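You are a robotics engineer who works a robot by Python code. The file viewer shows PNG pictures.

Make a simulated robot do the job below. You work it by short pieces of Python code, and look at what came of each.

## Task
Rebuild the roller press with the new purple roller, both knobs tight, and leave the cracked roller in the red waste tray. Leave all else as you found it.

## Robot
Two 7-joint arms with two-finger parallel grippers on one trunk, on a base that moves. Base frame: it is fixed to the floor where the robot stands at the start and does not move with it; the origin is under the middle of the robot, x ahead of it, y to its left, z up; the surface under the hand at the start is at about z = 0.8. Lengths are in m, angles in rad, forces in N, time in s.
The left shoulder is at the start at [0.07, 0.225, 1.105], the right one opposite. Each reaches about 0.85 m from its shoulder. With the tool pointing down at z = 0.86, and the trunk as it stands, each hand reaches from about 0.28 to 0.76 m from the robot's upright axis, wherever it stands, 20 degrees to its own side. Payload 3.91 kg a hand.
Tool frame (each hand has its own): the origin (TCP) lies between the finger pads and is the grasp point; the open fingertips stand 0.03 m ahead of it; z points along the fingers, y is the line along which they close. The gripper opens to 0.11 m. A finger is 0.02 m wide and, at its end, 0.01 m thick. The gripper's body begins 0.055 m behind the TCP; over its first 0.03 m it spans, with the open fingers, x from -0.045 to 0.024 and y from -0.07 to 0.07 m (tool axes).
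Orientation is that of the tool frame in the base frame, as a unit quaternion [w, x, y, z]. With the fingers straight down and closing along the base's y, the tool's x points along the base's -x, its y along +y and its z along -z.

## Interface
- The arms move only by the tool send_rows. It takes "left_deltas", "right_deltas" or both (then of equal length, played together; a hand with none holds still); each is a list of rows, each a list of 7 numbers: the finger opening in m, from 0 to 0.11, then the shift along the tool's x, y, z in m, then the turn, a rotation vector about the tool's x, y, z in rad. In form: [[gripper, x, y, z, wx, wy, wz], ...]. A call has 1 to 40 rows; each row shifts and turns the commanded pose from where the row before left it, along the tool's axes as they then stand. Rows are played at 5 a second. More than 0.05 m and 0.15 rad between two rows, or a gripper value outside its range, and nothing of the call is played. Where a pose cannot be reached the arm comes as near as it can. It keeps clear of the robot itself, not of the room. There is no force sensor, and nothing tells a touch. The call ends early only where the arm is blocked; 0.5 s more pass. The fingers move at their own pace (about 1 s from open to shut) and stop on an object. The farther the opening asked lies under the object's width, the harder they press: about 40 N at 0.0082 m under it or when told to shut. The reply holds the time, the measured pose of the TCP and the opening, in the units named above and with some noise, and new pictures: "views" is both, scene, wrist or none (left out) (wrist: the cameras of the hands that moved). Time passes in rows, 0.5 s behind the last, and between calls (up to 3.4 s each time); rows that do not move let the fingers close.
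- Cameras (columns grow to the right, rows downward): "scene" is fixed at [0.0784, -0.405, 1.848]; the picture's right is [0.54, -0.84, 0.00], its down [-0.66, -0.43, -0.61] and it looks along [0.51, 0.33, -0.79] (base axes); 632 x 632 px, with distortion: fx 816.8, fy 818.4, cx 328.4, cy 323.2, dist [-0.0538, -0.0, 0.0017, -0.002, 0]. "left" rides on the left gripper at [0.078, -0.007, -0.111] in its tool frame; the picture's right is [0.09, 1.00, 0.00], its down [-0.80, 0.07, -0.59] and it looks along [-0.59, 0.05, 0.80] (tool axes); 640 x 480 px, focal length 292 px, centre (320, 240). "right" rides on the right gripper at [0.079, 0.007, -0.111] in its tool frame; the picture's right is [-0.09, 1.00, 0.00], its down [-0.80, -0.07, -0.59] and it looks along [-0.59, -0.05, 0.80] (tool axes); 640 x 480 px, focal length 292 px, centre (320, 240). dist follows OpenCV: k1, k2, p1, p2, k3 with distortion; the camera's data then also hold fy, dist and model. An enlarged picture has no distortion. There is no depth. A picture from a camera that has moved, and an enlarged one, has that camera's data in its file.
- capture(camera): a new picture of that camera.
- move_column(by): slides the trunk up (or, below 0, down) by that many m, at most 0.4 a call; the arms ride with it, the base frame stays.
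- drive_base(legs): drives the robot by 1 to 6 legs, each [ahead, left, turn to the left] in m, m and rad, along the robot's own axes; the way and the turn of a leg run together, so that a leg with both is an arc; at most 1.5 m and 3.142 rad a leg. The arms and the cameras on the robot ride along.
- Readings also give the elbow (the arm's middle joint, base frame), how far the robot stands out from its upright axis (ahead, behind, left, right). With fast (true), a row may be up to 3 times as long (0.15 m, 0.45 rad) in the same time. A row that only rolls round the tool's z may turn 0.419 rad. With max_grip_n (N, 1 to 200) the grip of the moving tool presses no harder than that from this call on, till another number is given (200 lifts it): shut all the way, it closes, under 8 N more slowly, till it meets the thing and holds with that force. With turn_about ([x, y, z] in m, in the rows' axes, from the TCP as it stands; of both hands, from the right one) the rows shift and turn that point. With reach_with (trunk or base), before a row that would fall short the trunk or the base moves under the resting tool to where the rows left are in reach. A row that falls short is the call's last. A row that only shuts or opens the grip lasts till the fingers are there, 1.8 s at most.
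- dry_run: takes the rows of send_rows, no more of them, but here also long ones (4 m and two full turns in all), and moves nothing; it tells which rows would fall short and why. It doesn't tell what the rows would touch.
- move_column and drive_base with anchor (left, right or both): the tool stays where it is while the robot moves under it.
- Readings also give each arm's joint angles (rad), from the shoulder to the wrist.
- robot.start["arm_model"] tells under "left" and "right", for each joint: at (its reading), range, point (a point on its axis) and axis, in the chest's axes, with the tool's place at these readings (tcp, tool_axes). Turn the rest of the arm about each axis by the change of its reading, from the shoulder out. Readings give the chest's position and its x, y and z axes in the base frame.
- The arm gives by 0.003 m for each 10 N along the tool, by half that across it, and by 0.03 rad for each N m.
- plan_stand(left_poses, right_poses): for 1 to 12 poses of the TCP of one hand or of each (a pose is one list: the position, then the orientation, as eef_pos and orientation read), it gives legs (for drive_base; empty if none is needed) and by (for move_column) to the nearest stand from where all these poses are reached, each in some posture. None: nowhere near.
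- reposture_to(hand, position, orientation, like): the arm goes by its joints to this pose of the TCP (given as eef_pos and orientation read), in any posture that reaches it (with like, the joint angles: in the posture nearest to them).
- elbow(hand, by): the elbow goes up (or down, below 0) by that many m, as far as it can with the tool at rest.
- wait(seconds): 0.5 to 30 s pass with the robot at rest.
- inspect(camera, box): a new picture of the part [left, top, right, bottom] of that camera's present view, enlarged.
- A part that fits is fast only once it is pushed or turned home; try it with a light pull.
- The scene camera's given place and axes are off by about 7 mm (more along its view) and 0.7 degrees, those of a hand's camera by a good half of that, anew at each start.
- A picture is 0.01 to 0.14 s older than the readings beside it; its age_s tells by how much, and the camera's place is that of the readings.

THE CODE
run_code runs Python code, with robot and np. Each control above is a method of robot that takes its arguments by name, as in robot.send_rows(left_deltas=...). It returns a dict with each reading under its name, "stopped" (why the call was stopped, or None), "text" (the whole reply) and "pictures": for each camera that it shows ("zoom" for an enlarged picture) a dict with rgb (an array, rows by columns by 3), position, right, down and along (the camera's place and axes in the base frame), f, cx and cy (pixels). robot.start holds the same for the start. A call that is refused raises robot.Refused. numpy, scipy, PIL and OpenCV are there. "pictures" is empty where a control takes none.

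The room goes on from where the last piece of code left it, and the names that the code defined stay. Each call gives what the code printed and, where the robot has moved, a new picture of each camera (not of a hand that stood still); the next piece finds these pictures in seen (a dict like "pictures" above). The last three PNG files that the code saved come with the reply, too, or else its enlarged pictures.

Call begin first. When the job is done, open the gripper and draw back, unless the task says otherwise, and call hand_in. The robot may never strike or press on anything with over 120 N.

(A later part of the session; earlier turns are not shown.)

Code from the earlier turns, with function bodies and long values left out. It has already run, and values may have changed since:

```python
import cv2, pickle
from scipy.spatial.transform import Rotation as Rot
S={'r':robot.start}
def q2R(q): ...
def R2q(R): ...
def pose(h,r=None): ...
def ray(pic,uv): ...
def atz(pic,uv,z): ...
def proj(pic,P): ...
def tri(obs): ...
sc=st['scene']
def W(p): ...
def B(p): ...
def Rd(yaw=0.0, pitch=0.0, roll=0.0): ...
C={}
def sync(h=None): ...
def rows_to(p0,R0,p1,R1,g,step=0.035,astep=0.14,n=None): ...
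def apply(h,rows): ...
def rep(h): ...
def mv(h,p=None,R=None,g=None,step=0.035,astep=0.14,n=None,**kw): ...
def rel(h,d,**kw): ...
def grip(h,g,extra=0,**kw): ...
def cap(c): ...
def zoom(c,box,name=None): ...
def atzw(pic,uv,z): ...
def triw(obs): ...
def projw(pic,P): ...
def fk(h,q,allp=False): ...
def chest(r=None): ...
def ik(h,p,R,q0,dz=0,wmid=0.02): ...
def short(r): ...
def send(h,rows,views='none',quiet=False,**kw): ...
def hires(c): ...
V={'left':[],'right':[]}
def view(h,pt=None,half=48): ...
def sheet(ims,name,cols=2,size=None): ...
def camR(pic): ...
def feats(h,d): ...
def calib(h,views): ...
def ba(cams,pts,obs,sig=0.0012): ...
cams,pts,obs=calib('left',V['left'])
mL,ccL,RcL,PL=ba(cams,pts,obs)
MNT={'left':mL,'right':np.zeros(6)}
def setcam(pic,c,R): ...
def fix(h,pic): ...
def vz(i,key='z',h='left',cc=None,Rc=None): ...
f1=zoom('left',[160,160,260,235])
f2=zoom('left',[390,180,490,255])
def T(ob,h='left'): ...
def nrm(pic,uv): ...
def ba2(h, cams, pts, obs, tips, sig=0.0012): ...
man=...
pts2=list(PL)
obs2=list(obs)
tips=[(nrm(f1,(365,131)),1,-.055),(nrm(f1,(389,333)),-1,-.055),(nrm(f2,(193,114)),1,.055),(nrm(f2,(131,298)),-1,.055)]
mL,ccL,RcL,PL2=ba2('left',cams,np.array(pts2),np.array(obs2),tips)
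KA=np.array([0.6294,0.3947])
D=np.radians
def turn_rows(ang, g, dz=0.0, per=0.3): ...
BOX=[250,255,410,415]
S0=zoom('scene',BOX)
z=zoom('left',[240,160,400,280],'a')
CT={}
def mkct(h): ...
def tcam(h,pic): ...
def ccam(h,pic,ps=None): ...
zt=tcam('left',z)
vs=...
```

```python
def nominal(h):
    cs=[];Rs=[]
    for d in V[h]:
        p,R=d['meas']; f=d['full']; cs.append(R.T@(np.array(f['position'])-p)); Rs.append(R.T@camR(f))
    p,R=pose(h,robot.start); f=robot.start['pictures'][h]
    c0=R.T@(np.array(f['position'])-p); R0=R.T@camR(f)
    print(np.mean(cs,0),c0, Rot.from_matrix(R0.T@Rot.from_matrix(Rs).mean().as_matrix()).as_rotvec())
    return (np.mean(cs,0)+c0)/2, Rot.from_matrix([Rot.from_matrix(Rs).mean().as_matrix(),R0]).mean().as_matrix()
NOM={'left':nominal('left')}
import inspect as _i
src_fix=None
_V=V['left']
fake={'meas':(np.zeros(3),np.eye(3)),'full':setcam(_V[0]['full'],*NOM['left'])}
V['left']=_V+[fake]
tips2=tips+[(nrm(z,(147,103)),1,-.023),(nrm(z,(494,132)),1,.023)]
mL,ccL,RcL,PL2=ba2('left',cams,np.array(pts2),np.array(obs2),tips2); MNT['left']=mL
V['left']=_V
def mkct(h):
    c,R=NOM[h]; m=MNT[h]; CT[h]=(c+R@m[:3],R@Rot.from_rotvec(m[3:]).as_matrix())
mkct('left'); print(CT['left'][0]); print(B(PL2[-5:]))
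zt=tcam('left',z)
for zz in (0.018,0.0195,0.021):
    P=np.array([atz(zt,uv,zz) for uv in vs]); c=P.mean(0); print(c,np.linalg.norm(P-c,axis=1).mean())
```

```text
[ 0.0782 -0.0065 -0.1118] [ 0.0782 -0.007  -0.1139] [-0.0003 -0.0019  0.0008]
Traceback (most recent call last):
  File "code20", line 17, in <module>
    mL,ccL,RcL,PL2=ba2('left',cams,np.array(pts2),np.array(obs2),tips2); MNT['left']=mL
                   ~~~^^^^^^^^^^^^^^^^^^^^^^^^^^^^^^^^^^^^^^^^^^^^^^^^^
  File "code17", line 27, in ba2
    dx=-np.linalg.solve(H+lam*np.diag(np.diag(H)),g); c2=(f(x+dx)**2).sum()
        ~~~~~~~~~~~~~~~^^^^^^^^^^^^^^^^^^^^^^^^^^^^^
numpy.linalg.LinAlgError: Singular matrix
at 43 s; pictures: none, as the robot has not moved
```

```python
V['left']=_V
def ba3(h,cams,pts,obs,tips,sig=0.0012):
    ct,Rt=NOM[h]
    nv=len(cams); vi=obs[:,0].astype(int); pi=obs[:,1].astype(int); xy=obs[:,2:]
    c0=np.array([c[0] for c in cams]); R0=np.array([c[1] for c in cams])
    def unpack(x):
        m=x[:6]; dv=x[8:8+6*nv].reshape(nv,6); P=x[8+6*nv:].reshape(-1,3)
        Rv=Rot.from_rotvec(dv[:,3:]).as_matrix()@R0
        return m,dv,P,c0+dv[:,:3]+Rv@m[:3],Rv@Rot.from_rotvec(m[3:]).as_matrix()
    def tipres(x):
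        m=x[:6]; c=ct+Rt@m[:3]; Rc=Rt@Rot.from_rotvec(m[3:]).as_matrix(); out=[]
        for t,sx,y in tips:
            k=Rc.T@(np.array([sx*x[6],y,x[7]])-c); out+=list((k[:2]/k[2]-t)/0.0015)
        return np.r_[out,(x[7]-0.0295)/0.001]
    def f(x):
        m,dv,P,cc,Rc=unpack(x)
        c=np.einsum('nji,nj->ni',Rc[vi],P[pi]-cc[vi]); e=(c[:,:2]/c[:,2:]-xy)/sig
        n=np.sqrt((e**2).sum(1,keepdims=True)); e=e*np.sqrt(np.log1p(n**2/2)*2)/np.maximum(n,1e-9)
        return np.r_[e.ravel(),(dv/[.0007,.0007,.0007,.002,.002,.002]).ravel(),m/[.003,.003,.003,.007,.007,.007],tipres(x),(P-pts).ravel()/0.3]
    x=np.r_[np.zeros(6),0.0095,0.03,np.zeros(6*nv),pts.ravel()]
    lam=1e-6; cost=(f(x)**2).sum()
    for it in range(40):
        f0=f(x); J=np.array([(f(x+1e-7*e)-f0)/1e-7 for e in np.eye(len(x))]).T; H=J.T@J; g=J.T@f0
        while True:
            dx=-np.linalg.solve(H+lam*np.diag(np.diag(H)),g); c2=(f(x+dx)**2).sum()
            if c2<cost or lam>1e3: break
            lam*=10
        done=cost-c2<1e-2; x=x+dx; cost=c2; lam/=5
        if done: break
    m,dv,P,cc,Rc=unpack(x)
    c=np.einsum('nji,nj->ni',Rc[vi],P[pi]-cc[vi]); e=np.linalg.norm(c[:,:2]/c[:,2:]-xy,axis=1)*292
    print('it',it,'median px',np.median(e),'mount',m,'tip',x[6:8],'sd',np.sqrt(np.diag(np.linalg.inv(H))[:8])); print('tipres',tipres(x)); print('dv rms',np.sqrt((dv**2).mean(0))*1000)
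    return m,cc,Rc,P
NOM['left']=(np.array([0.0782,-0.0067,-0.1114]),Rot.from_matrix([d['meas'][1].T@camR(d['full']) for d in V['left']]).mean().as_matrix())
print(NOM['left'][1].T)
mL,ccL,RcL,PL2=ba3('left',cams,np.array(pts2),np.array(obs2),tips2); MNT['left']=mL
def mkct(h):
    c,R=NOM[h]; m=MNT[h]; CT[h]=(c+R@m[:3],R@Rot.from_rotvec(m[3:]).as_matrix())
mkct('left'); print(CT['left'][0]); print(B(PL2[-5:]))
zt=tcam('left',z)
for zz in (0.018,0.0195,0.021):
    P=np.array([atz(zt,uv,zz) for uv in vs]); c=P.mean(0); print(c,np.linalg.norm(P-c,axis=1).mean())
```

```text
[[ 0.0873  0.9962  0.0005]
 [-0.8008  0.0704 -0.5947]
 [-0.5925  0.0515  0.8039]]
it 17 median px 0.13694173328953568 mount [-0.0002 -0.0005 -0.004  -0.      0.0053 -0.0038] tip [0.0096 0.0285] sd [0.0002 0.0005 0.0007 0.0013 0.0013 0.0013 0.0001 0.0008]
tipres [-0.5915  0.2596 -0.173  -0.3036 -0.057  -0.1251 -0.1089  0.5326  1.9605 -0.0643 -2.0043 -0.2244 -1.0278]
dv rms [0.5705 0.6302 0.3464 0.766  0.6254 0.8646]
[ 0.081  -0.0072 -0.1143]
[[0.6294 0.3945 0.9123]
 [0.6083 0.261  0.9121]
 [0.6294 0.3945 0.9132]
 [0.6517 0.2534 0.9004]
 [0.5861 0.4021 0.9003]]
[0.0011 0.001  0.018 ] 0.013634732342170094
[0.0001 0.0011 0.0195] 0.013789280001117586
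[-0.0008  0.0012  0.021 ] 0.013943827660065073
at 43 s; pictures: none, as the robot has not moved
```

```python
def shift(a,b,pts,w=14):
    ga=cv2.cvtColor(a['rgb'],cv2.COLOR_RGB2GRAY).astype(np.float32); gb=cv2.cvtColor(b['rgb'],cv2.COLOR_RGB2GRAY).astype(np.float32); out=[]
    for u,v in pts:
        t=ga[v-w:v+w,u-w:u+w]; s=30
        u0=max(0,u-w-s); v0=max(0,v-w-s)
        m=cv2.matchTemplate(gb[v0:v+w+s,u0:u+w+s],t,cv2.TM_CCOEFF_NORMED); _,mx,_,l=cv2.minMaxLoc(m)
        out.append((l[0]+u0-(u-w),l[1]+v0-(v-w),round(mx,2)))
    return out
PP=[(57,307),(568,482),(362,536)]
def chk(name=None):
    s=zoom('scene',BOX,name); print('press shift px (0.37mm each)',shift(S0,s,PP)); return s
send('left',[[0.046,0,0.0005,0,0,0,0]])
grip('left',0.0,extra=2,max_grip_n=40)
chk()
send('left',turn_rows(D(12),0.0,per=0.06))
chk('b'); z=zoom('left',[240,160,400,280],'a')
```

```text
left pos [0.6299 0.3954 0.9327] err mm [ 0.9  0.4 -0.8] rot err [ 0.004 -0.002 -0.002] grip 0.0461 q [ 1.99  0.42 -2.33  1.51 -1.01  0.41 -2.68]
left pos [0.6278 0.3955 0.9311] err mm [-1.2  0.6 -2.4] rot err [-0.004  0.002  0.   ] grip 0.0268 q [ 1.99  0.42 -2.33  1.5  -1.01  0.41 -2.69]
press shift px (0.37mm each) [(0, 0, 0.98), (0, 0, 1.0), (0, 0, 1.0)]
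left pos [0.628  0.3955 0.9311] err mm [-1.   0.5 -2.4] rot err [-0.003  0.003 -0.005] grip 0.0268 q [ 1.96  0.44 -2.29  1.5  -1.04  0.39 -2.51]
press shift px (0.37mm each) [(0, 0, 0.97), (0, 0, 1.0), (0, 0, 1.0)]
at 46 s; pictures: scene, left, b.png, a.png
```

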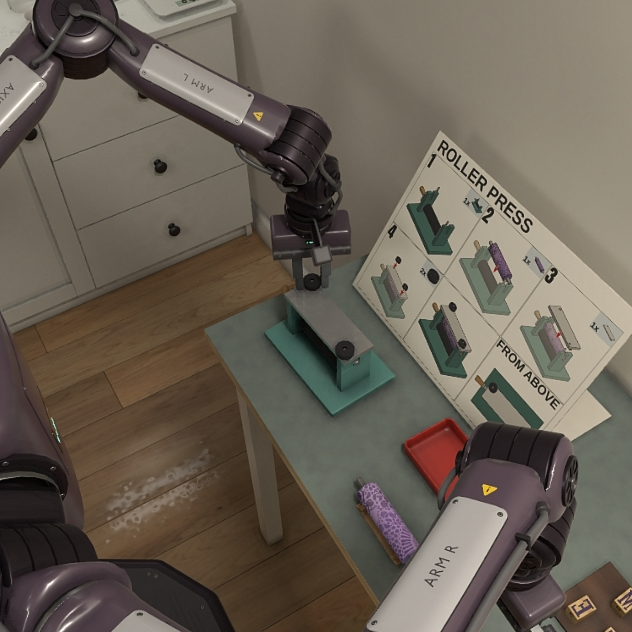

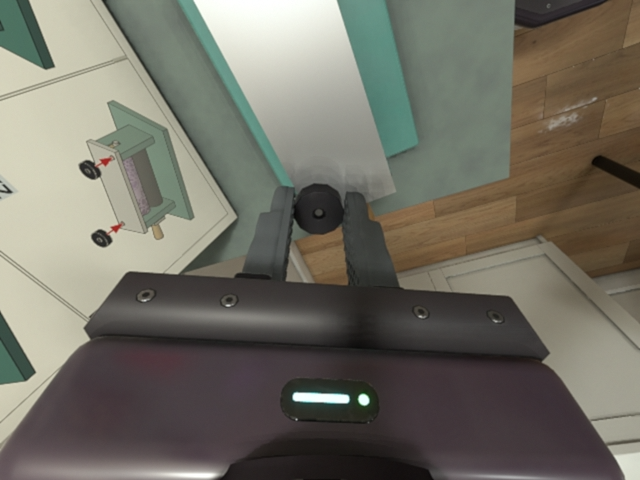

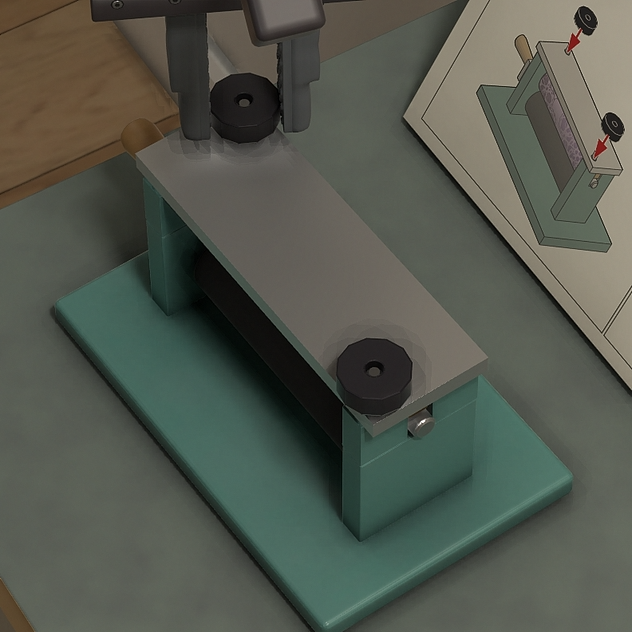

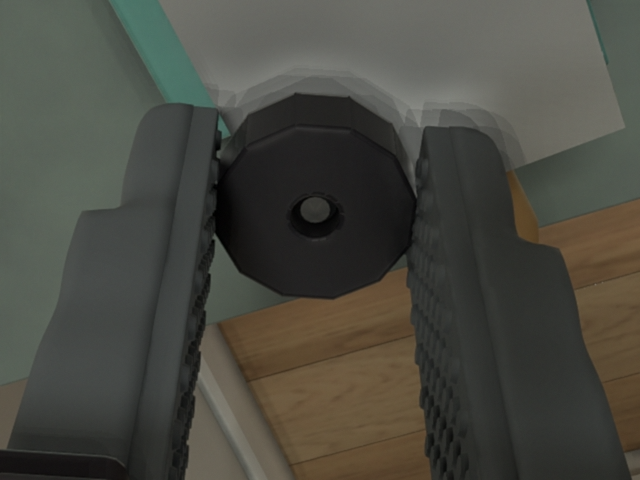

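```python
send('left',turn_rows(D(138),0.0,dz=0.001)); chk()
send('left',turn_rows(D(150),0.0,dz=0.001)); chk()
z1=zoom('left',[240,160,400,280])
grip('left',0.046)
z2=zoom('left',[240,160,400,280]); sheet([z1,z2],'a'); s=chk('b')
print(shift(S0,s,[(244,101)],w=12))
```

```text
left pos [0.6297 0.3956 0.9334] err mm [ 0.7  0.6 -1.1] rot err [ 0.001 -0.002  0.003] grip 0.0268 q [ 1.79  0.53 -1.99  1.44 -1.28  0.22 -0.21]
press shift px (0.37mm each) [(0, 0, 0.98), (0, 0, 1.0), (0, 0, 1.0)]
left pos [0.6291 0.3957 0.9326] err mm [ 0.1  0.7 -2.9] rot err [0.001 0.004 0.001] grip 0.0268 q [ 1.77  0.53 -1.97  1.44 -1.3   0.21  2.4 ]
press shift px (0.37mm each) [(0, 0, 0.98), (0, 0, 1.0), (0, 0, 0.99)]
left pos [0.6296 0.3954 0.9373] err mm [0.6 0.4 1.8] rot err [ 0.001 -0.004 -0.001] grip 0.0456 q [ 1.77  0.53 -1.97  1.44 -1.29  0.2   2.4 ]
press shift px (0.37mm each) [(0, 0, 0.98), (0, 0, 1.0), (0, 0, 1.0)]
[(21, -27, 0.61)]
at 54 s; pictures: scene, left, a.png, b.png
```

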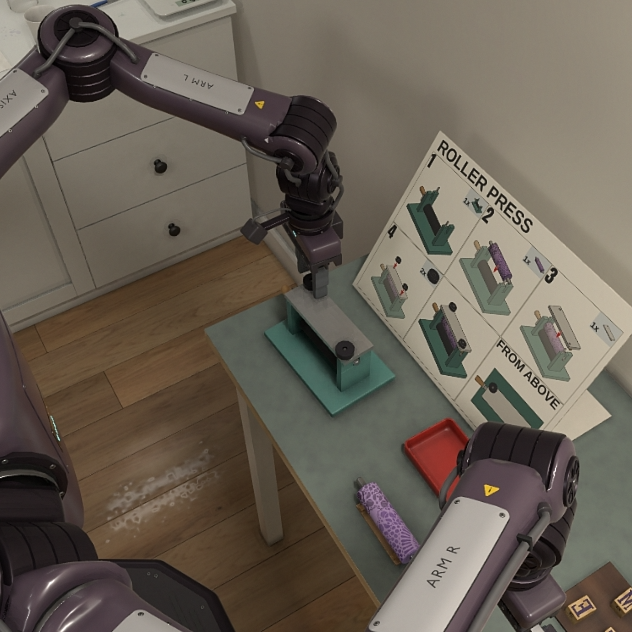

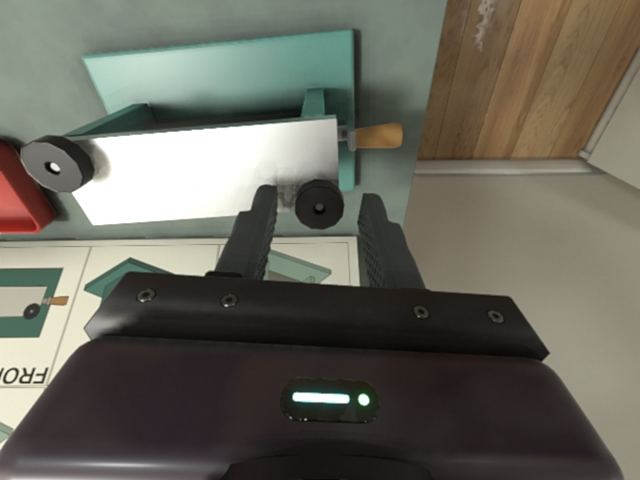

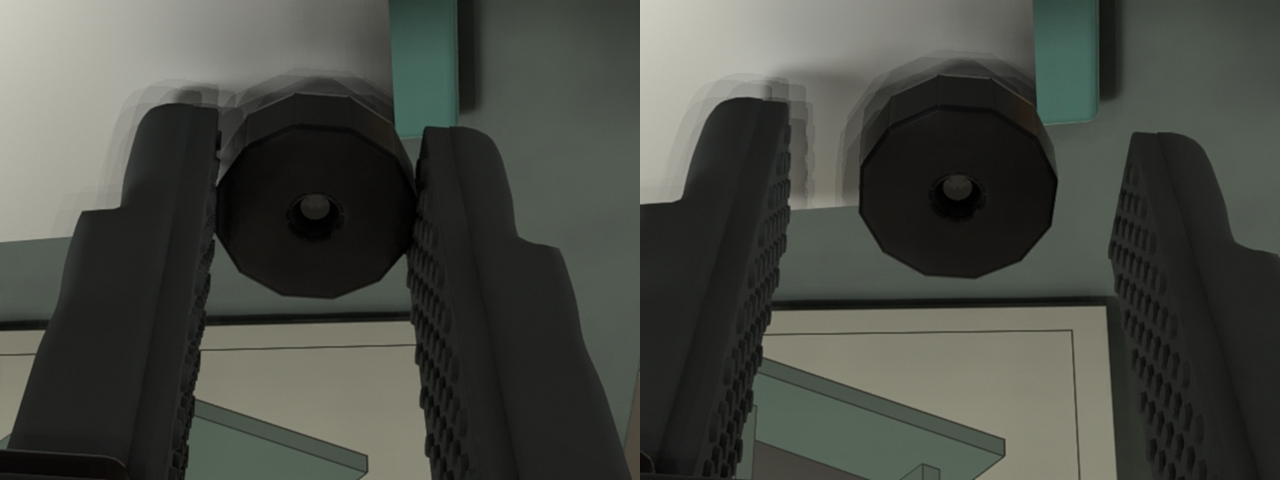

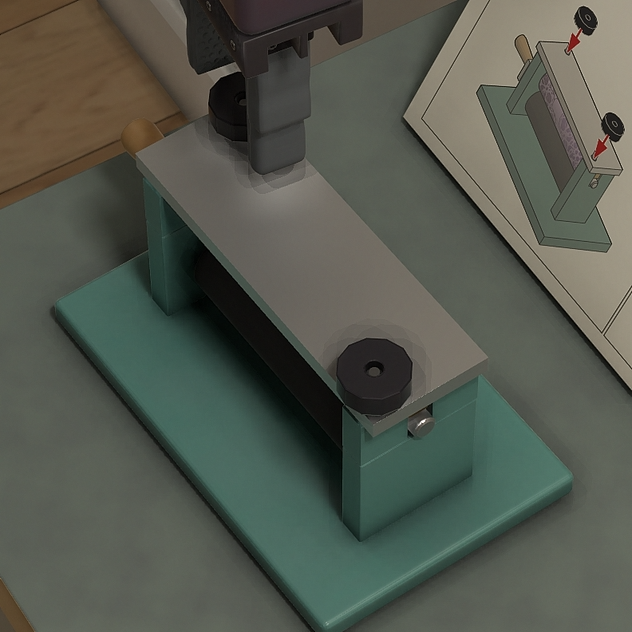

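```python
def knobshift(s,uv,ref=None,w=30):
    ref=ref or S0
    ga=cv2.cvtColor(ref['rgb'],cv2.COLOR_RGB2GRAY).astype(np.float32); gb=cv2.cvtColor(s['rgb'],cv2.COLOR_RGB2GRAY).astype(np.float32)
    u,v=uv; t=ga[v-w-4:v+5,u-w+8:u+w-8]; sub=gb[v-w-4-25:v+5+10,u-w+8-8:u+w-8+8]
    m=cv2.matchTemplate(sub,t,cv2.TM_CCOEFF_NORMED); _,mx,_,l=cv2.minMaxLoc(m); i,j=l[1],l[0]
    dy=0.5*(m[i-1,j]-m[i+1,j])/(m[i-1,j]-2*m[i,j]+m[i+1,j]) if 0<i<m.shape[0]-1 else 0
    return (j-8,round(float(i-25+dy),2),round(mx,2))
print(projw(S0,[*KA,0.9132]),projw(S0,[*KA,0.9232]))
ims=[]
for k in range(2):
    send('left',turn_rows(D(-300),0.046,per=0.4),quiet=True)
    s=chk(); print('knob',knobshift(s,(244,101)))
    mv('left',[0.629,0.3948,0.9335+0.001*(k+1)],quiet=True)
    grip('left',0.0,extra=1)
    send('left',turn_rows(D(300),0.0,dz=0.001))
    ims.append(zoom('left',[240,160,400,280]))
    grip('left',0.046)
send('left',turn_rows(D(-300),0.046,per=0.4),quiet=True)
s=chk('b'); print('knob',knobshift(s,(244,101)))
sheet(ims,'a')
```

```text
[243.7604 100.7163] [243.3369  83.5188]
press shift px (0.37mm each) [(0, 0, 0.98), (0, 0, 1.0), (0, 0, 1.0)]
knob (-1, -0.94, 0.64)
left pos [0.6284 0.3949 0.937 ] err mm [-0.6  0.1  2.5] rot err [ 0.004 -0.002  0.   ] grip 0.0259 q [ 1.97  0.43 -2.29  1.5  -1.05  0.39 -2.7 ]
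left pos [0.6287 0.3951 0.937 ] err mm [-0.3  0.3  1.5] rot err [ 0.004  0.003 -0.003] grip 0.025 q [ 1.79  0.52 -2.    1.44 -1.28  0.23  2.4 ]
left pos [0.628 0.395 0.935] err mm [-1.   0.2 -0.5] rot err [ 0.004  0.003 -0.003] grip 0.0459 q [ 1.79  0.52 -2.    1.44 -1.28  0.23  2.4 ]
press shift px (0.37mm each) [(0, 0, 0.98), (0, 0, 1.0), (0, 0, 1.0)]
knob (-8, 2.59, 0.63)
left pos [0.6295 0.3956 0.9362] err mm [0.5 0.8 0.7] rot err [ 0.002  0.004 -0.008] grip 0.0261 q [ 1.95  0.44 -2.26  1.49 -1.08  0.38 -2.73]
left pos [0.629  0.3956 0.9366] err mm [0.  0.8 0.1] rot err [ 0.002 -0.002 -0.003] grip 0.0261 q [ 1.79  0.52 -1.99  1.44 -1.29  0.22  2.4 ]
left pos [0.6296 0.3946 0.9356] err mm [ 0.6 -0.2 -0.9] rot err [ 0.004 -0.001 -0.003] grip 0.0463 q [ 1.79  0.52 -1.99  1.44 -1.29  0.22  2.4 ]
press shift px (0.37mm each) [(0, 0, 0.97), (0, 0, 1.0), (0, 0, 1.0)]
knob (-8, 0.82, 0.61)
at 84 s; pictures: scene, left, b.png, a.png
```

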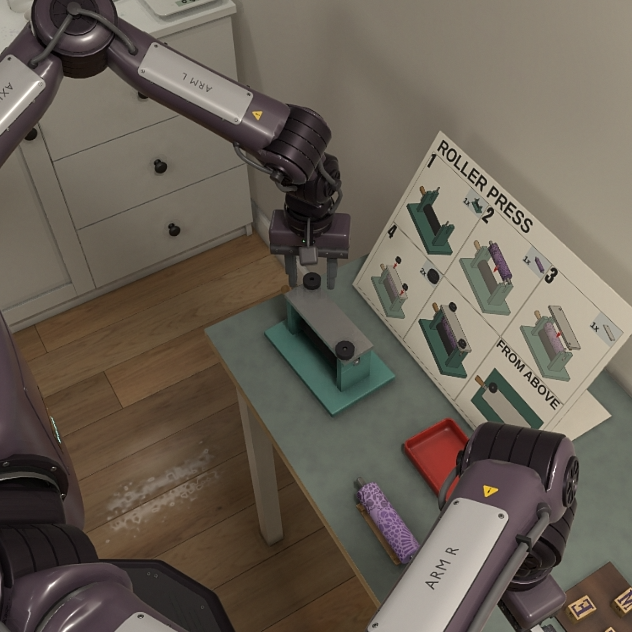

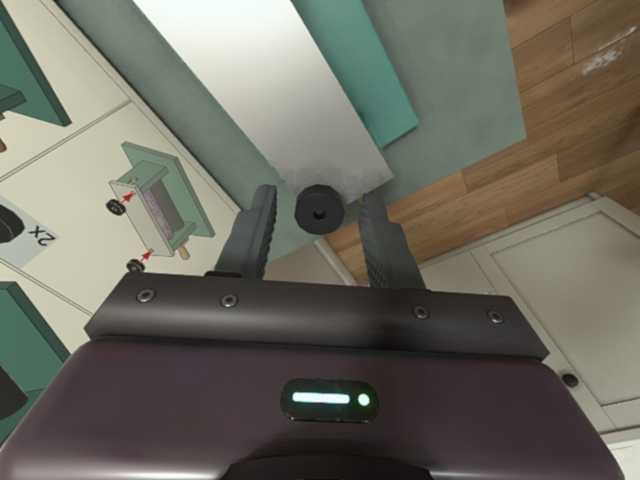

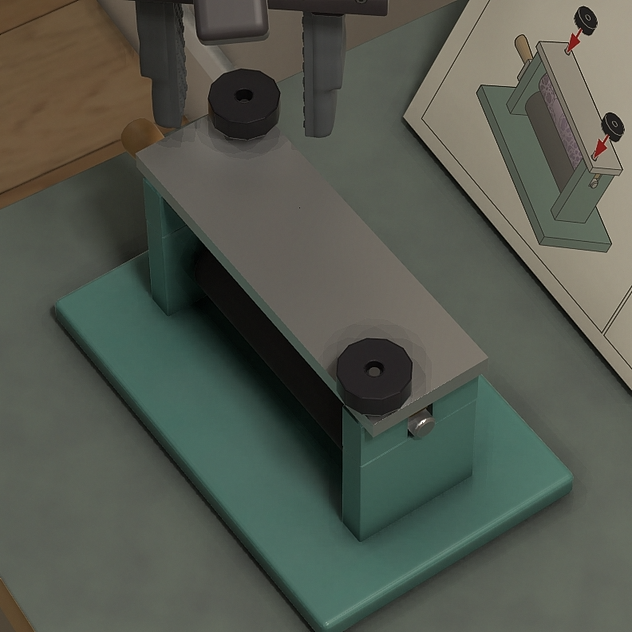

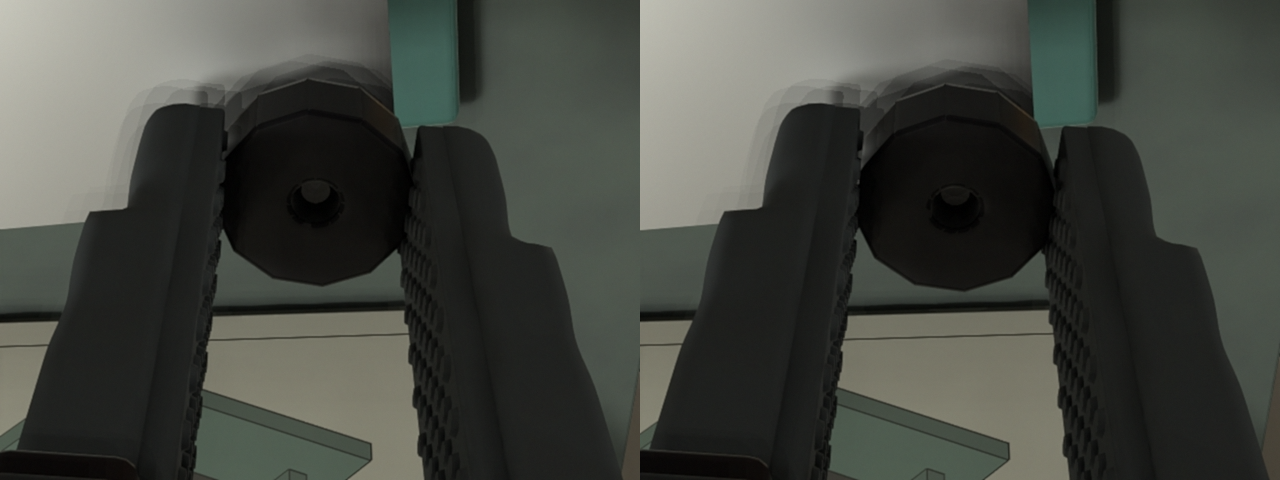

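```python
def stroke(K,z0,ims,lift=0.003):
    mv('left',[K[0],K[1],z0],quiet=True)
    grip('left',0.0,extra=1,quiet=True)
    send('left',turn_rows(D(300),0.0,dz=0.001))
    rel('left',[0,0,lift])
    ims.append(zoom('left',[240,160,400,280]))
    e=B(pose('left')[0]-C['left'][0])[2]
    rel('left',[0,0,-lift],quiet=True)
    return e
ims=[];sc_=[]
KA=np.array([0.6292,0.3947])
for k in range(3,6):
    e=stroke(KA,0.933+0.001*k,ims)
    grip('left',0.046,quiet=True)
    send('left',turn_rows(D(-300),0.046,per=0.4),quiet=True)
    sc_.append(zoom('scene',[285,255,345,315]))
chk(); sheet(ims,'a',3); sheet(sc_,'b',3)
```

```text
left pos [0.629  0.3953 0.9366] err mm [-0.2  0.6 -0.4] rot err [ 0.002  0.002 -0.007] grip 0.0264 q [ 1.77  0.53 -1.96  1.43 -1.31  0.21  2.38]
left pos [0.629  0.3953 0.9366] err mm [-0.2  0.6 -3.4] rot err [ 0.002  0.    -0.009] grip 0.0264 q [ 1.79  0.52 -2.    1.44 -1.28  0.23  2.39]
left pos [0.6298 0.395  0.9348] err mm [ 0.6  0.3 -3.2] rot err [ 0.006 -0.001 -0.016] grip 0.0252 q [ 1.79  0.52 -1.98  1.44 -1.29  0.22  2.39]
left pos [0.6297 0.3955 0.9374] err mm [ 0.5  0.8 -3.6] rot err [ 0.002 -0.002 -0.018] grip 0.0252 q [ 1.8   0.52 -2.    1.44 -1.28  0.23  2.39]
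left pos [0.6295 0.395  0.9346] err mm [ 0.3  0.3 -4.4] rot err [ 0.006  0.001 -0.016] grip 0.0263 q [ 1.78  0.53 -1.97  1.44 -1.3   0.21  2.38]
left pos [0.628  0.3956 0.9383] err mm [-1.2  0.9 -3.7] rot err [ 0.001 -0.004 -0.02 ] grip 0.0263 q [ 1.78  0.53 -1.97  1.44 -1.3   0.21  2.38]
press shift px (0.37mm each) [(0, 0, 0.96), (0, 0, 0.99), (0, 0, 0.99)]
at 128 s; pictures: scene, a.png, b.png
```

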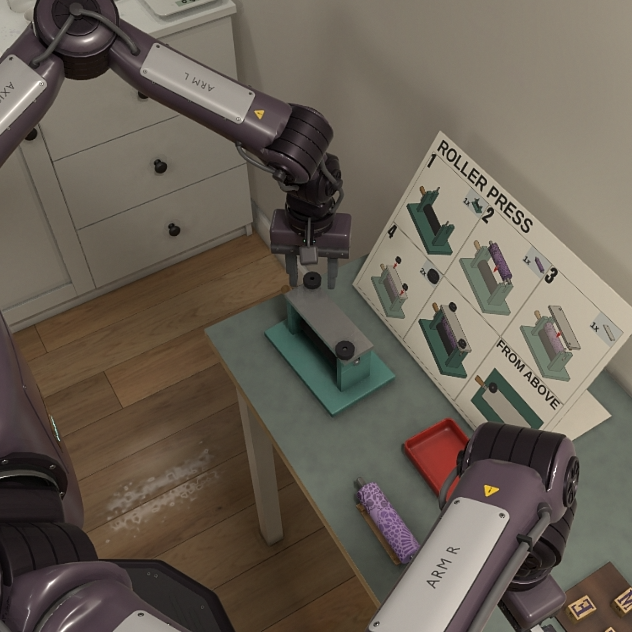

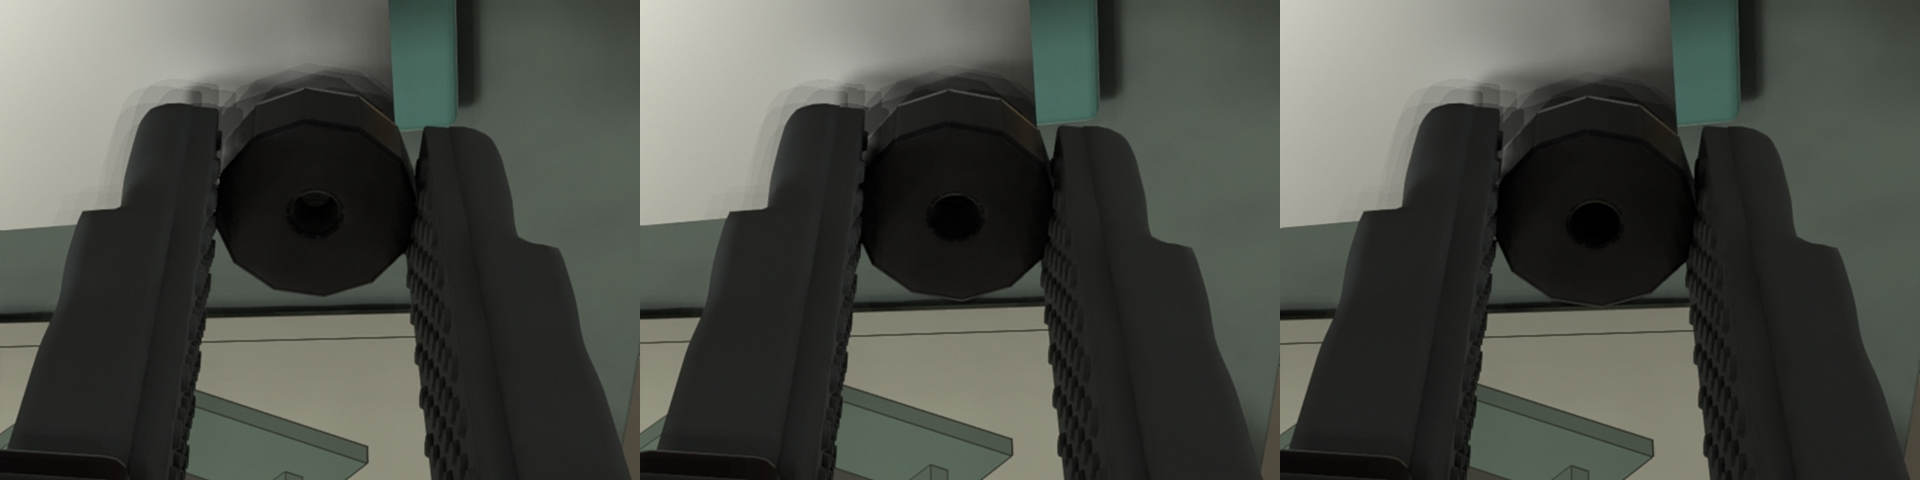

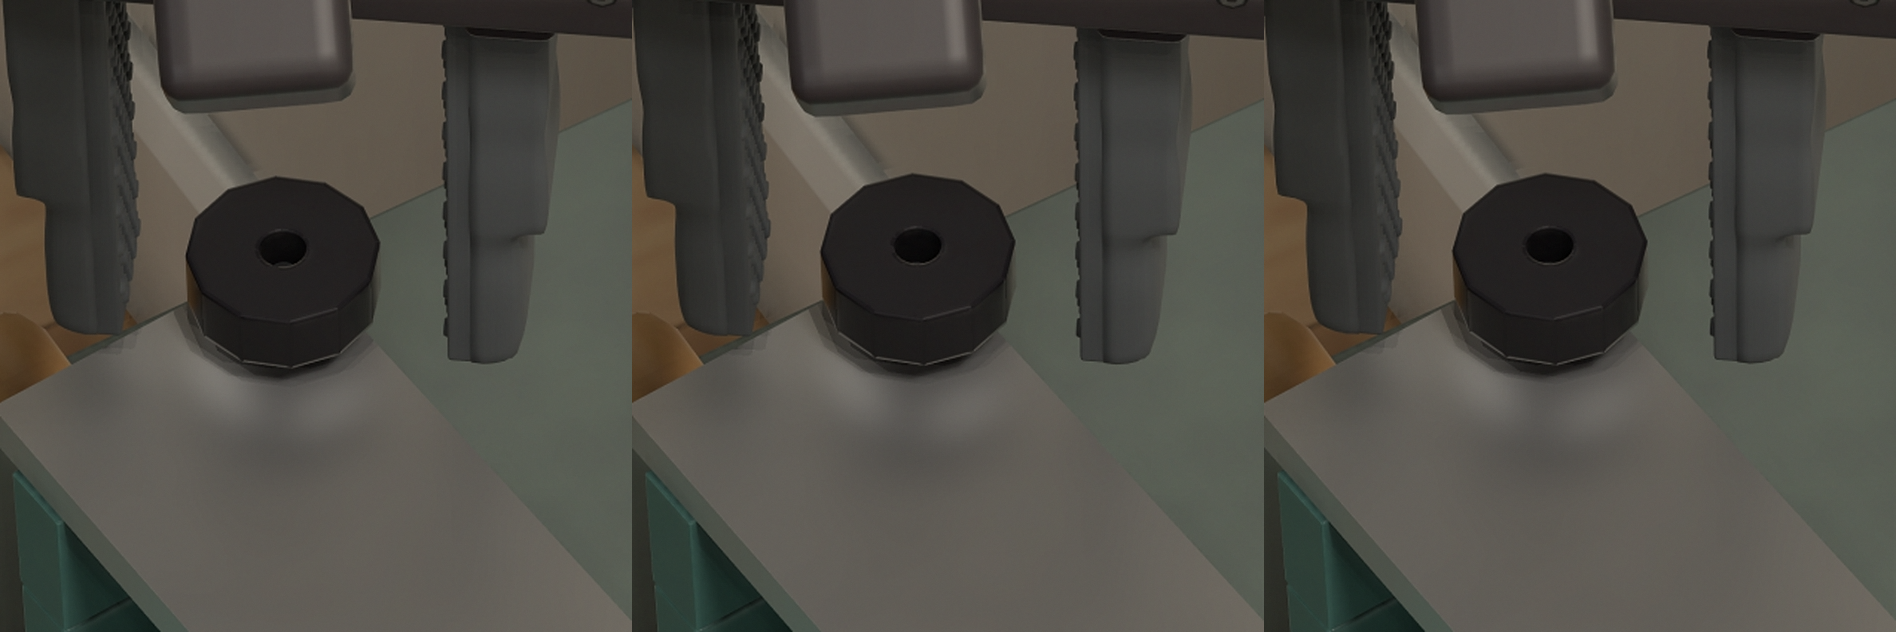

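```python
def avg(h,n=6):
    ps=[];Rs=[]
    for i in range(n):
        r=robot.wait(seconds=0.5); S['r']=r; p,R=pose(h); ps.append(p); Rs.append(R)
    return np.mean(ps,0),Rot.from_matrix(Rs).mean().as_matrix(),np.std(ps,0)
def resync(h,n=6,verbose=True):
    p,R,sd=avg(h,n)
    if verbose: print('resync',h,'d mm',np.round(B(p-C[h][0])*1000,1),'rot',np.round(B(Rot.from_matrix(R@C[h][1].T).as_rotvec()),4),'sd',np.round(sd*1000,1))
    C[h]=(p,R)
resync('left',8)
mv('left',[KA[0],KA[1],0.9385],Rd(D(-304.5)))
resync('left',8)
mv('left',[KA[0],KA[1],0.9385],Rd(D(-304.5)))
z=zoom('left',[240,160,400,280],'a')
```

```text
resync left d mm [-0.4 -0.7 -3.5] rot [ 0.0003  0.0026 -0.0167] sd [0. 0. 0.]
left pos [0.6309 0.3951 0.9371] err mm [ 1.7  0.4 -1.4] rot err [-0.    -0.006  0.   ] grip 0.0461 q [ 1.96  0.45 -2.26  1.5  -1.07  0.37 -2.72]
resync left d mm [ 1.5  0.5 -1.1] rot [-0.0003 -0.0056  0.0001] sd [0.1 0.1 0.2]
left pos [0.628  0.3947 0.9389] err mm [-1.2  0.   0.4] rot err [0.004 0.004 0.   ] grip 0.0461 q [ 1.96  0.44 -2.26  1.49 -1.08  0.38 -2.72]
at 137 s; pictures: scene, left, a.png
```

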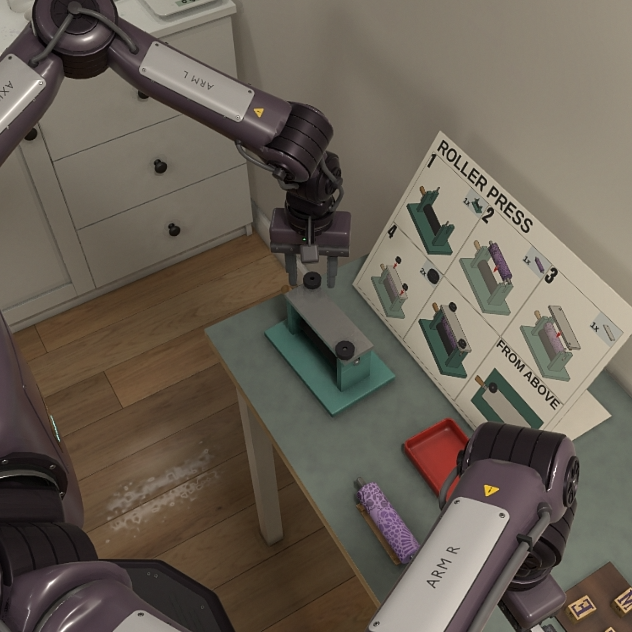

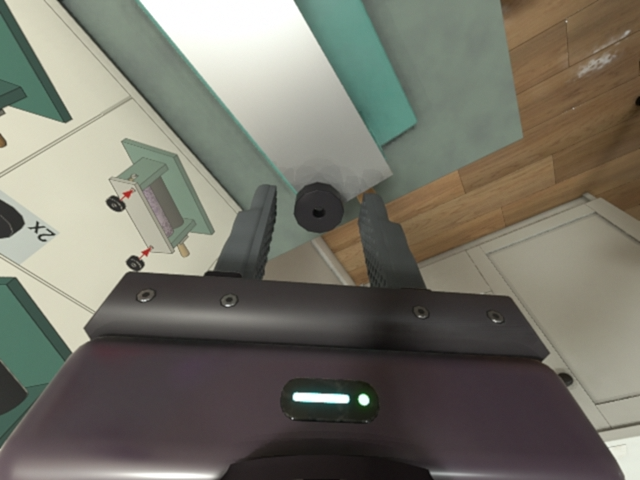

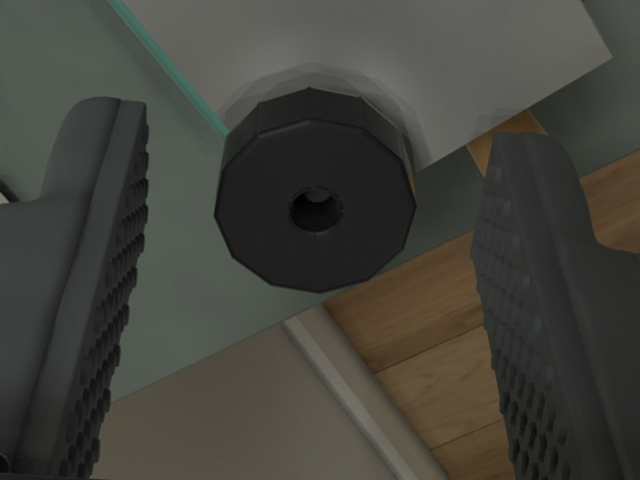

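```python
def resync(h,n=6,d=(0,0,0.001),verbose=True):
    es=[];rs=[]
    for i in range(n):
        rel(h,np.array(d)*(1 if i%2==0 else -1),quiet=True); p,R=pose(h)
        es.append(p-C[h][0]); rs.append(Rot.from_matrix(R@C[h][1].T).as_rotvec())
    e=np.mean(es,0); r=np.mean(rs,0)
    if verbose: print('resync',h,'d mm',np.round(B(e)*1000,1),'sd',np.round(np.std(es,0)*1000,1),'rot',np.round(B(r),4),np.round(np.std(rs,0),4))
    C[h]=(C[h][0]+e,Rot.from_rotvec(r).as_matrix()@C[h][1])
resync('left')
mv('left',[KA[0],KA[1],0.938],Rd(D(-304.5)))
grip('left',0.0,extra=1)
send('left',turn_rows(D(300),0.0,dz=0.001))
ims=[zoom('left',[240,160,400,280])]
for dz in (0.003,0.003):
    rel('left',[0,0,dz]); ims.append(zoom('left',[240,160,400,280]))
sheet(ims,'a',3); chk('b')
```

```text
resync left d mm [-0.1 -0.1  0.2] sd [0.5 0.7 0.9] rot [0.0035 0.0036 0.0001] [0.0011 0.0007 0.    ]
left pos [0.6299 0.3951 0.9375] err mm [ 0.7  0.4 -0.5] rot err [ 0.001 -0.001  0.   ] grip 0.0461 q [ 1.96  0.45 -2.26  1.5  -1.07  0.38 -2.72]
left pos [0.6286 0.3954 0.9388] err mm [-0.6  0.7  0.8] rot err [-0.001  0.001  0.   ] grip 0.0265 q [ 1.96  0.45 -2.26  1.5  -1.07  0.38 -2.72]
left pos [0.6286 0.3956 0.9389] err mm [-0.6  0.9 -0.1] rot err [-0.006 -0.001 -0.001] grip 0.0265 q [ 1.82  0.53 -2.02  1.46 -1.26  0.25  2.41]
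left pos [0.6283 0.3947 0.9408] err mm [-0.9  0.  -1.2] rot err [-0.007 -0.004 -0.005] grip 0.0265 q [ 1.82  0.53 -2.02  1.46 -1.27  0.25  2.41]
left pos [0.6292 0.3964 0.9447] err mm [ 0.   1.7 -0.3] rot err [-0.007 -0.004 -0.005] grip 0.0265 q [ 1.83  0.53 -2.01  1.46 -1.28  0.25  2.41]
press shift px (0.37mm each) [(0, 0, 0.96), (0, 0, 0.99), (0, 0, 0.99)]
at 151 s; pictures: scene, left, a.png, b.png
```

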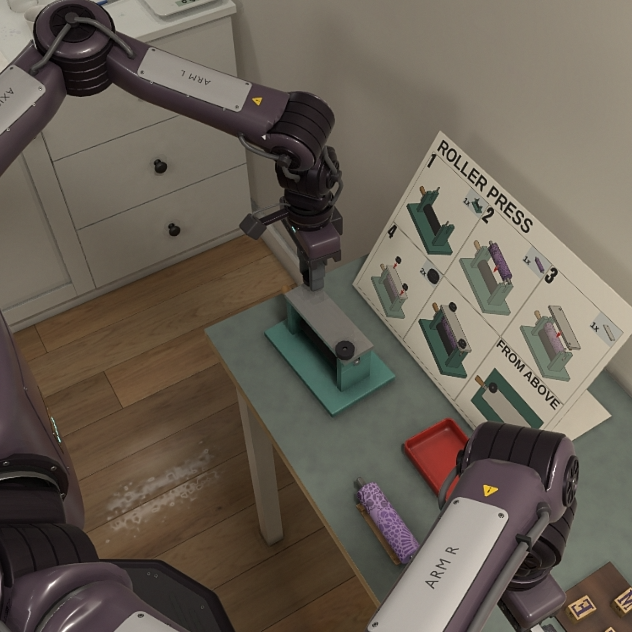

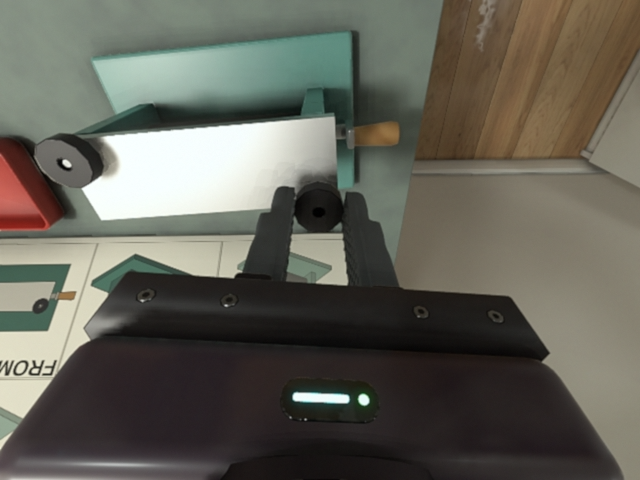

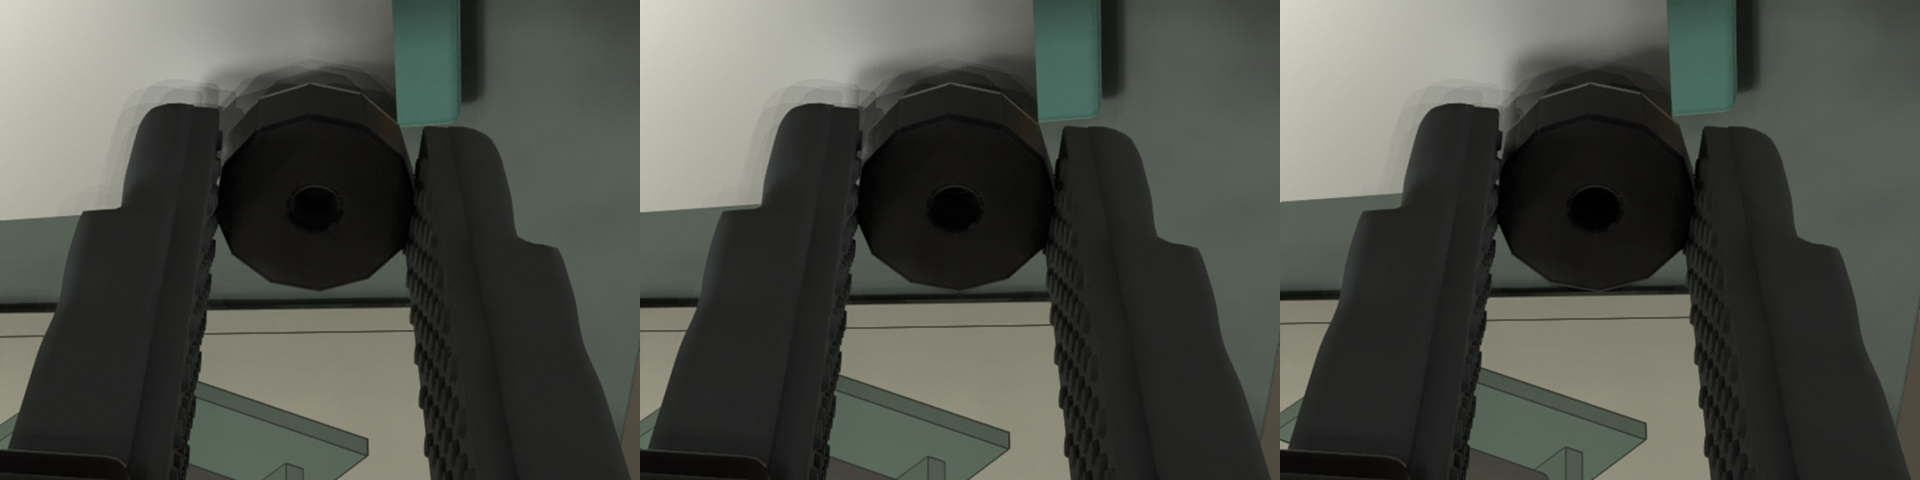

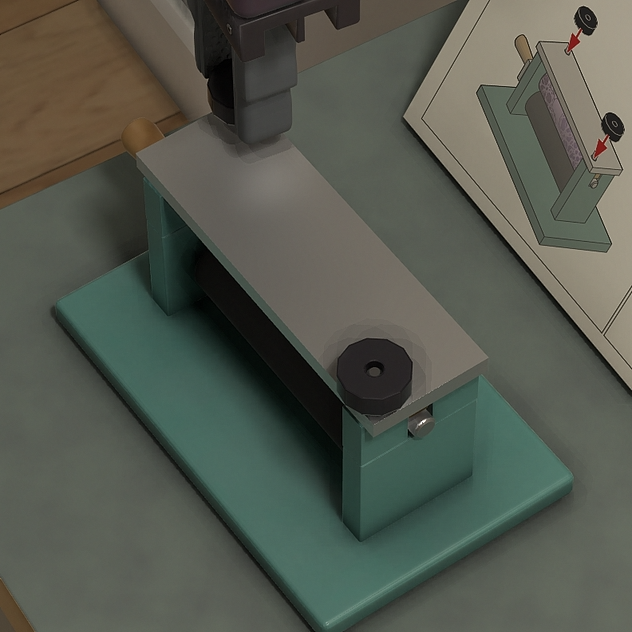

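```python
rel('left',[0,0,0.03],step=0.01)
mv('left',[0.56,0.39,0.975])
a=zoom('scene',[285,255,345,315],'a')
Pw=B(PL2); m=(abs(Pw[:,2]-0.8)<0.02); print(np.round(Pw[m],4))
fl=fix('left',cap('left')); 
z=zoom('left',[200,60,440,240],'b')
```

```text
left pos [0.6293 0.3956 0.9756] err mm [0.1 0.9 0.6] rot err [-0.007 -0.004 -0.005] grip 0.0265 q [ 1.91  0.52 -2.05  1.48 -1.29  0.32  2.42]
left pos [0.559  0.3914 0.9758] err mm [-1.   1.4  0.8] rot err [-0.011 -0.004 -0.005] grip 0.0265 q [ 1.94  0.67 -2.01  1.8  -1.3   0.24  2.6 ]
[[0.7341 0.2929 0.8144]
 [0.7345 0.2927 0.8138]
 [0.7322 0.343  0.8194]
 [0.6241 0.1331 0.7988]
 [0.7388 0.0188 0.8143]
 [0.5678 0.0926 0.8053]
 [0.5654 0.0936 0.8057]
 [0.5655 0.0909 0.8077]
 [0.7353 0.3416 0.8172]]
at 153 s; pictures: scene, left, a.png, b.png
```

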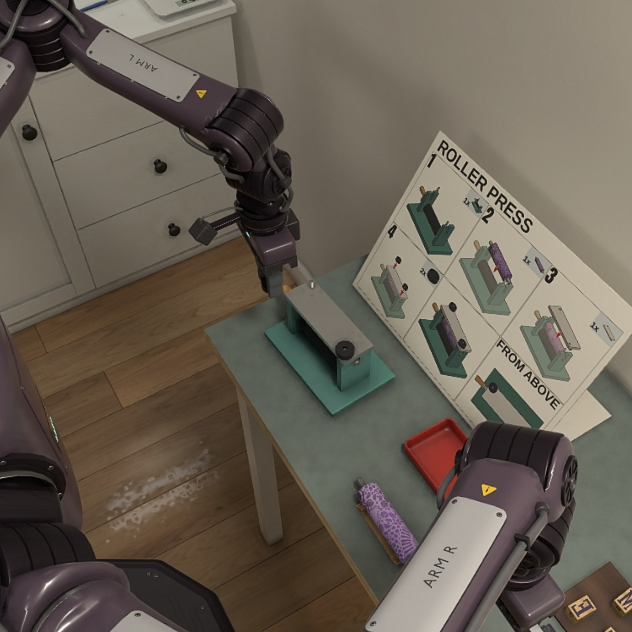

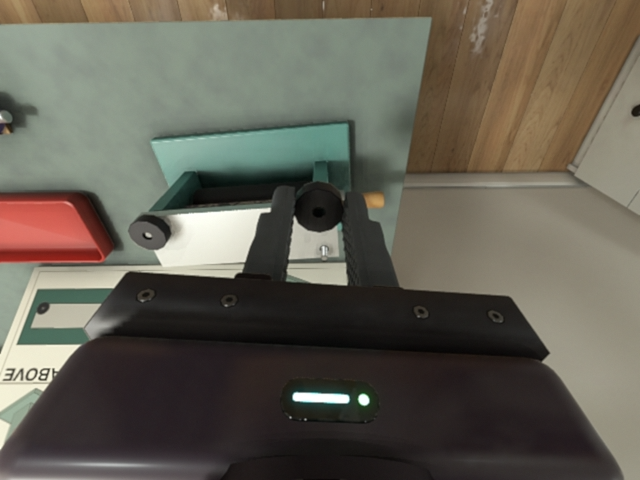

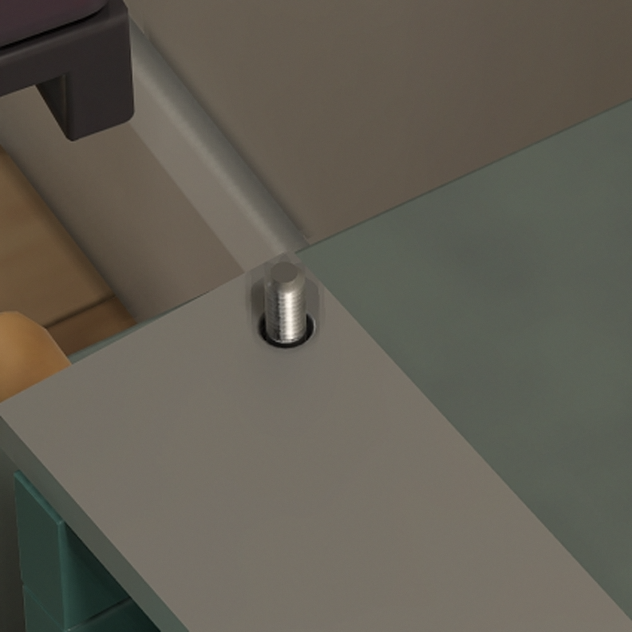

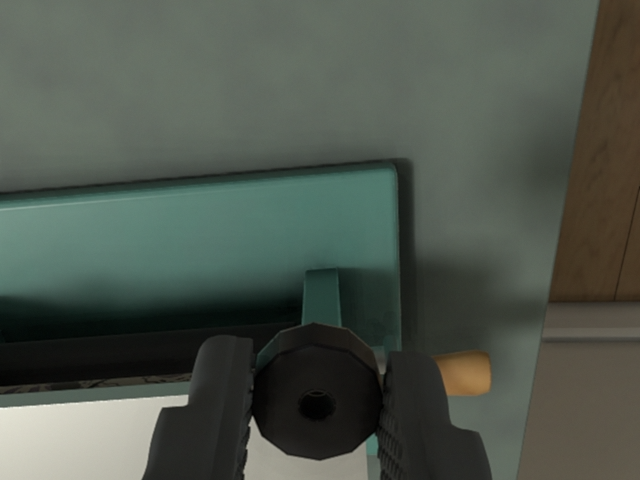

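```python
print('corner',triw([(fl,(431.5,17)),(vz(12,'full'),(475,12))]))
resync('left')
PA=np.array([0.517,0.39])
mv('left',[PA[0],PA[1],0.975],Rd(0))
mv('left',[PA[0],PA[1],0.84],step=0.025)
print(projw(sc,[*PA,0.81]))
u,v=projw(sc,[*PA,0.81]); bx=[u-30,v-30,u+30,v+30]
ims=[zoom('scene',bx)]
for zz in (0.835,0.833,0.831,0.829):
    mv('left',[PA[0],PA[1],zz]); ims.append(zoom('scene',bx))
sheet(ims,'a',3); zoom('left',[240,160,400,280],'b')
```

```text
corner (array([0.4733, 0.4797, 0.7891]), array([0., 0.]))
resync left d mm [-0.7  0.8 -0.2] sd [0.3 0.4 0.7] rot [-0.0074 -0.0036 -0.0055] [0. 0. 0.]
left pos [0.517  0.3892 0.9756] err mm [-0.  -0.8  0.6] rot err [0.005 0.003 0.003] grip 0.0265 q [ 1.96  0.73 -2.    1.98 -1.32  0.2   2.78]
left pos [0.5149 0.3895 0.8411] err mm [-2.1 -0.5  1.1] rot err [0.005 0.003 0.001] grip 0.0265 q [ 1.66  0.67 -2.09  1.83 -1.11 -0.05  2.71]
[251.0453 352.1203]
left pos [0.5156 0.3898 0.8354] err mm [-1.4 -0.2  0.4] rot err [0.006 0.001 0.001] grip 0.0265 q [ 1.65  0.66 -2.09  1.82 -1.1  -0.05  2.7 ]
left pos [0.5157 0.3897 0.8354] err mm [-1.3 -0.3  2.4] rot err [0.006 0.001 0.001] grip 0.0265 q [ 1.65  0.66 -2.09  1.82 -1.1  -0.05  2.7 ]
left pos [0.5157 0.3897 0.8354] err mm [-1.3 -0.3  4.4] rot err [0.006 0.001 0.001] grip 0.0265 q [ 1.65  0.66 -2.09  1.82 -1.1  -0.05  2.7 ]
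left pos [0.5157 0.3897 0.8354] err mm [-1.3 -0.3  6.4] rot err [ 0.003  0.003 -0.001] grip 0.0265 q [ 1.65  0.66 -2.09  1.82 -1.1  -0.05  2.7 ]
at 160 s; pictures: scene, left, a.png, b.png
```

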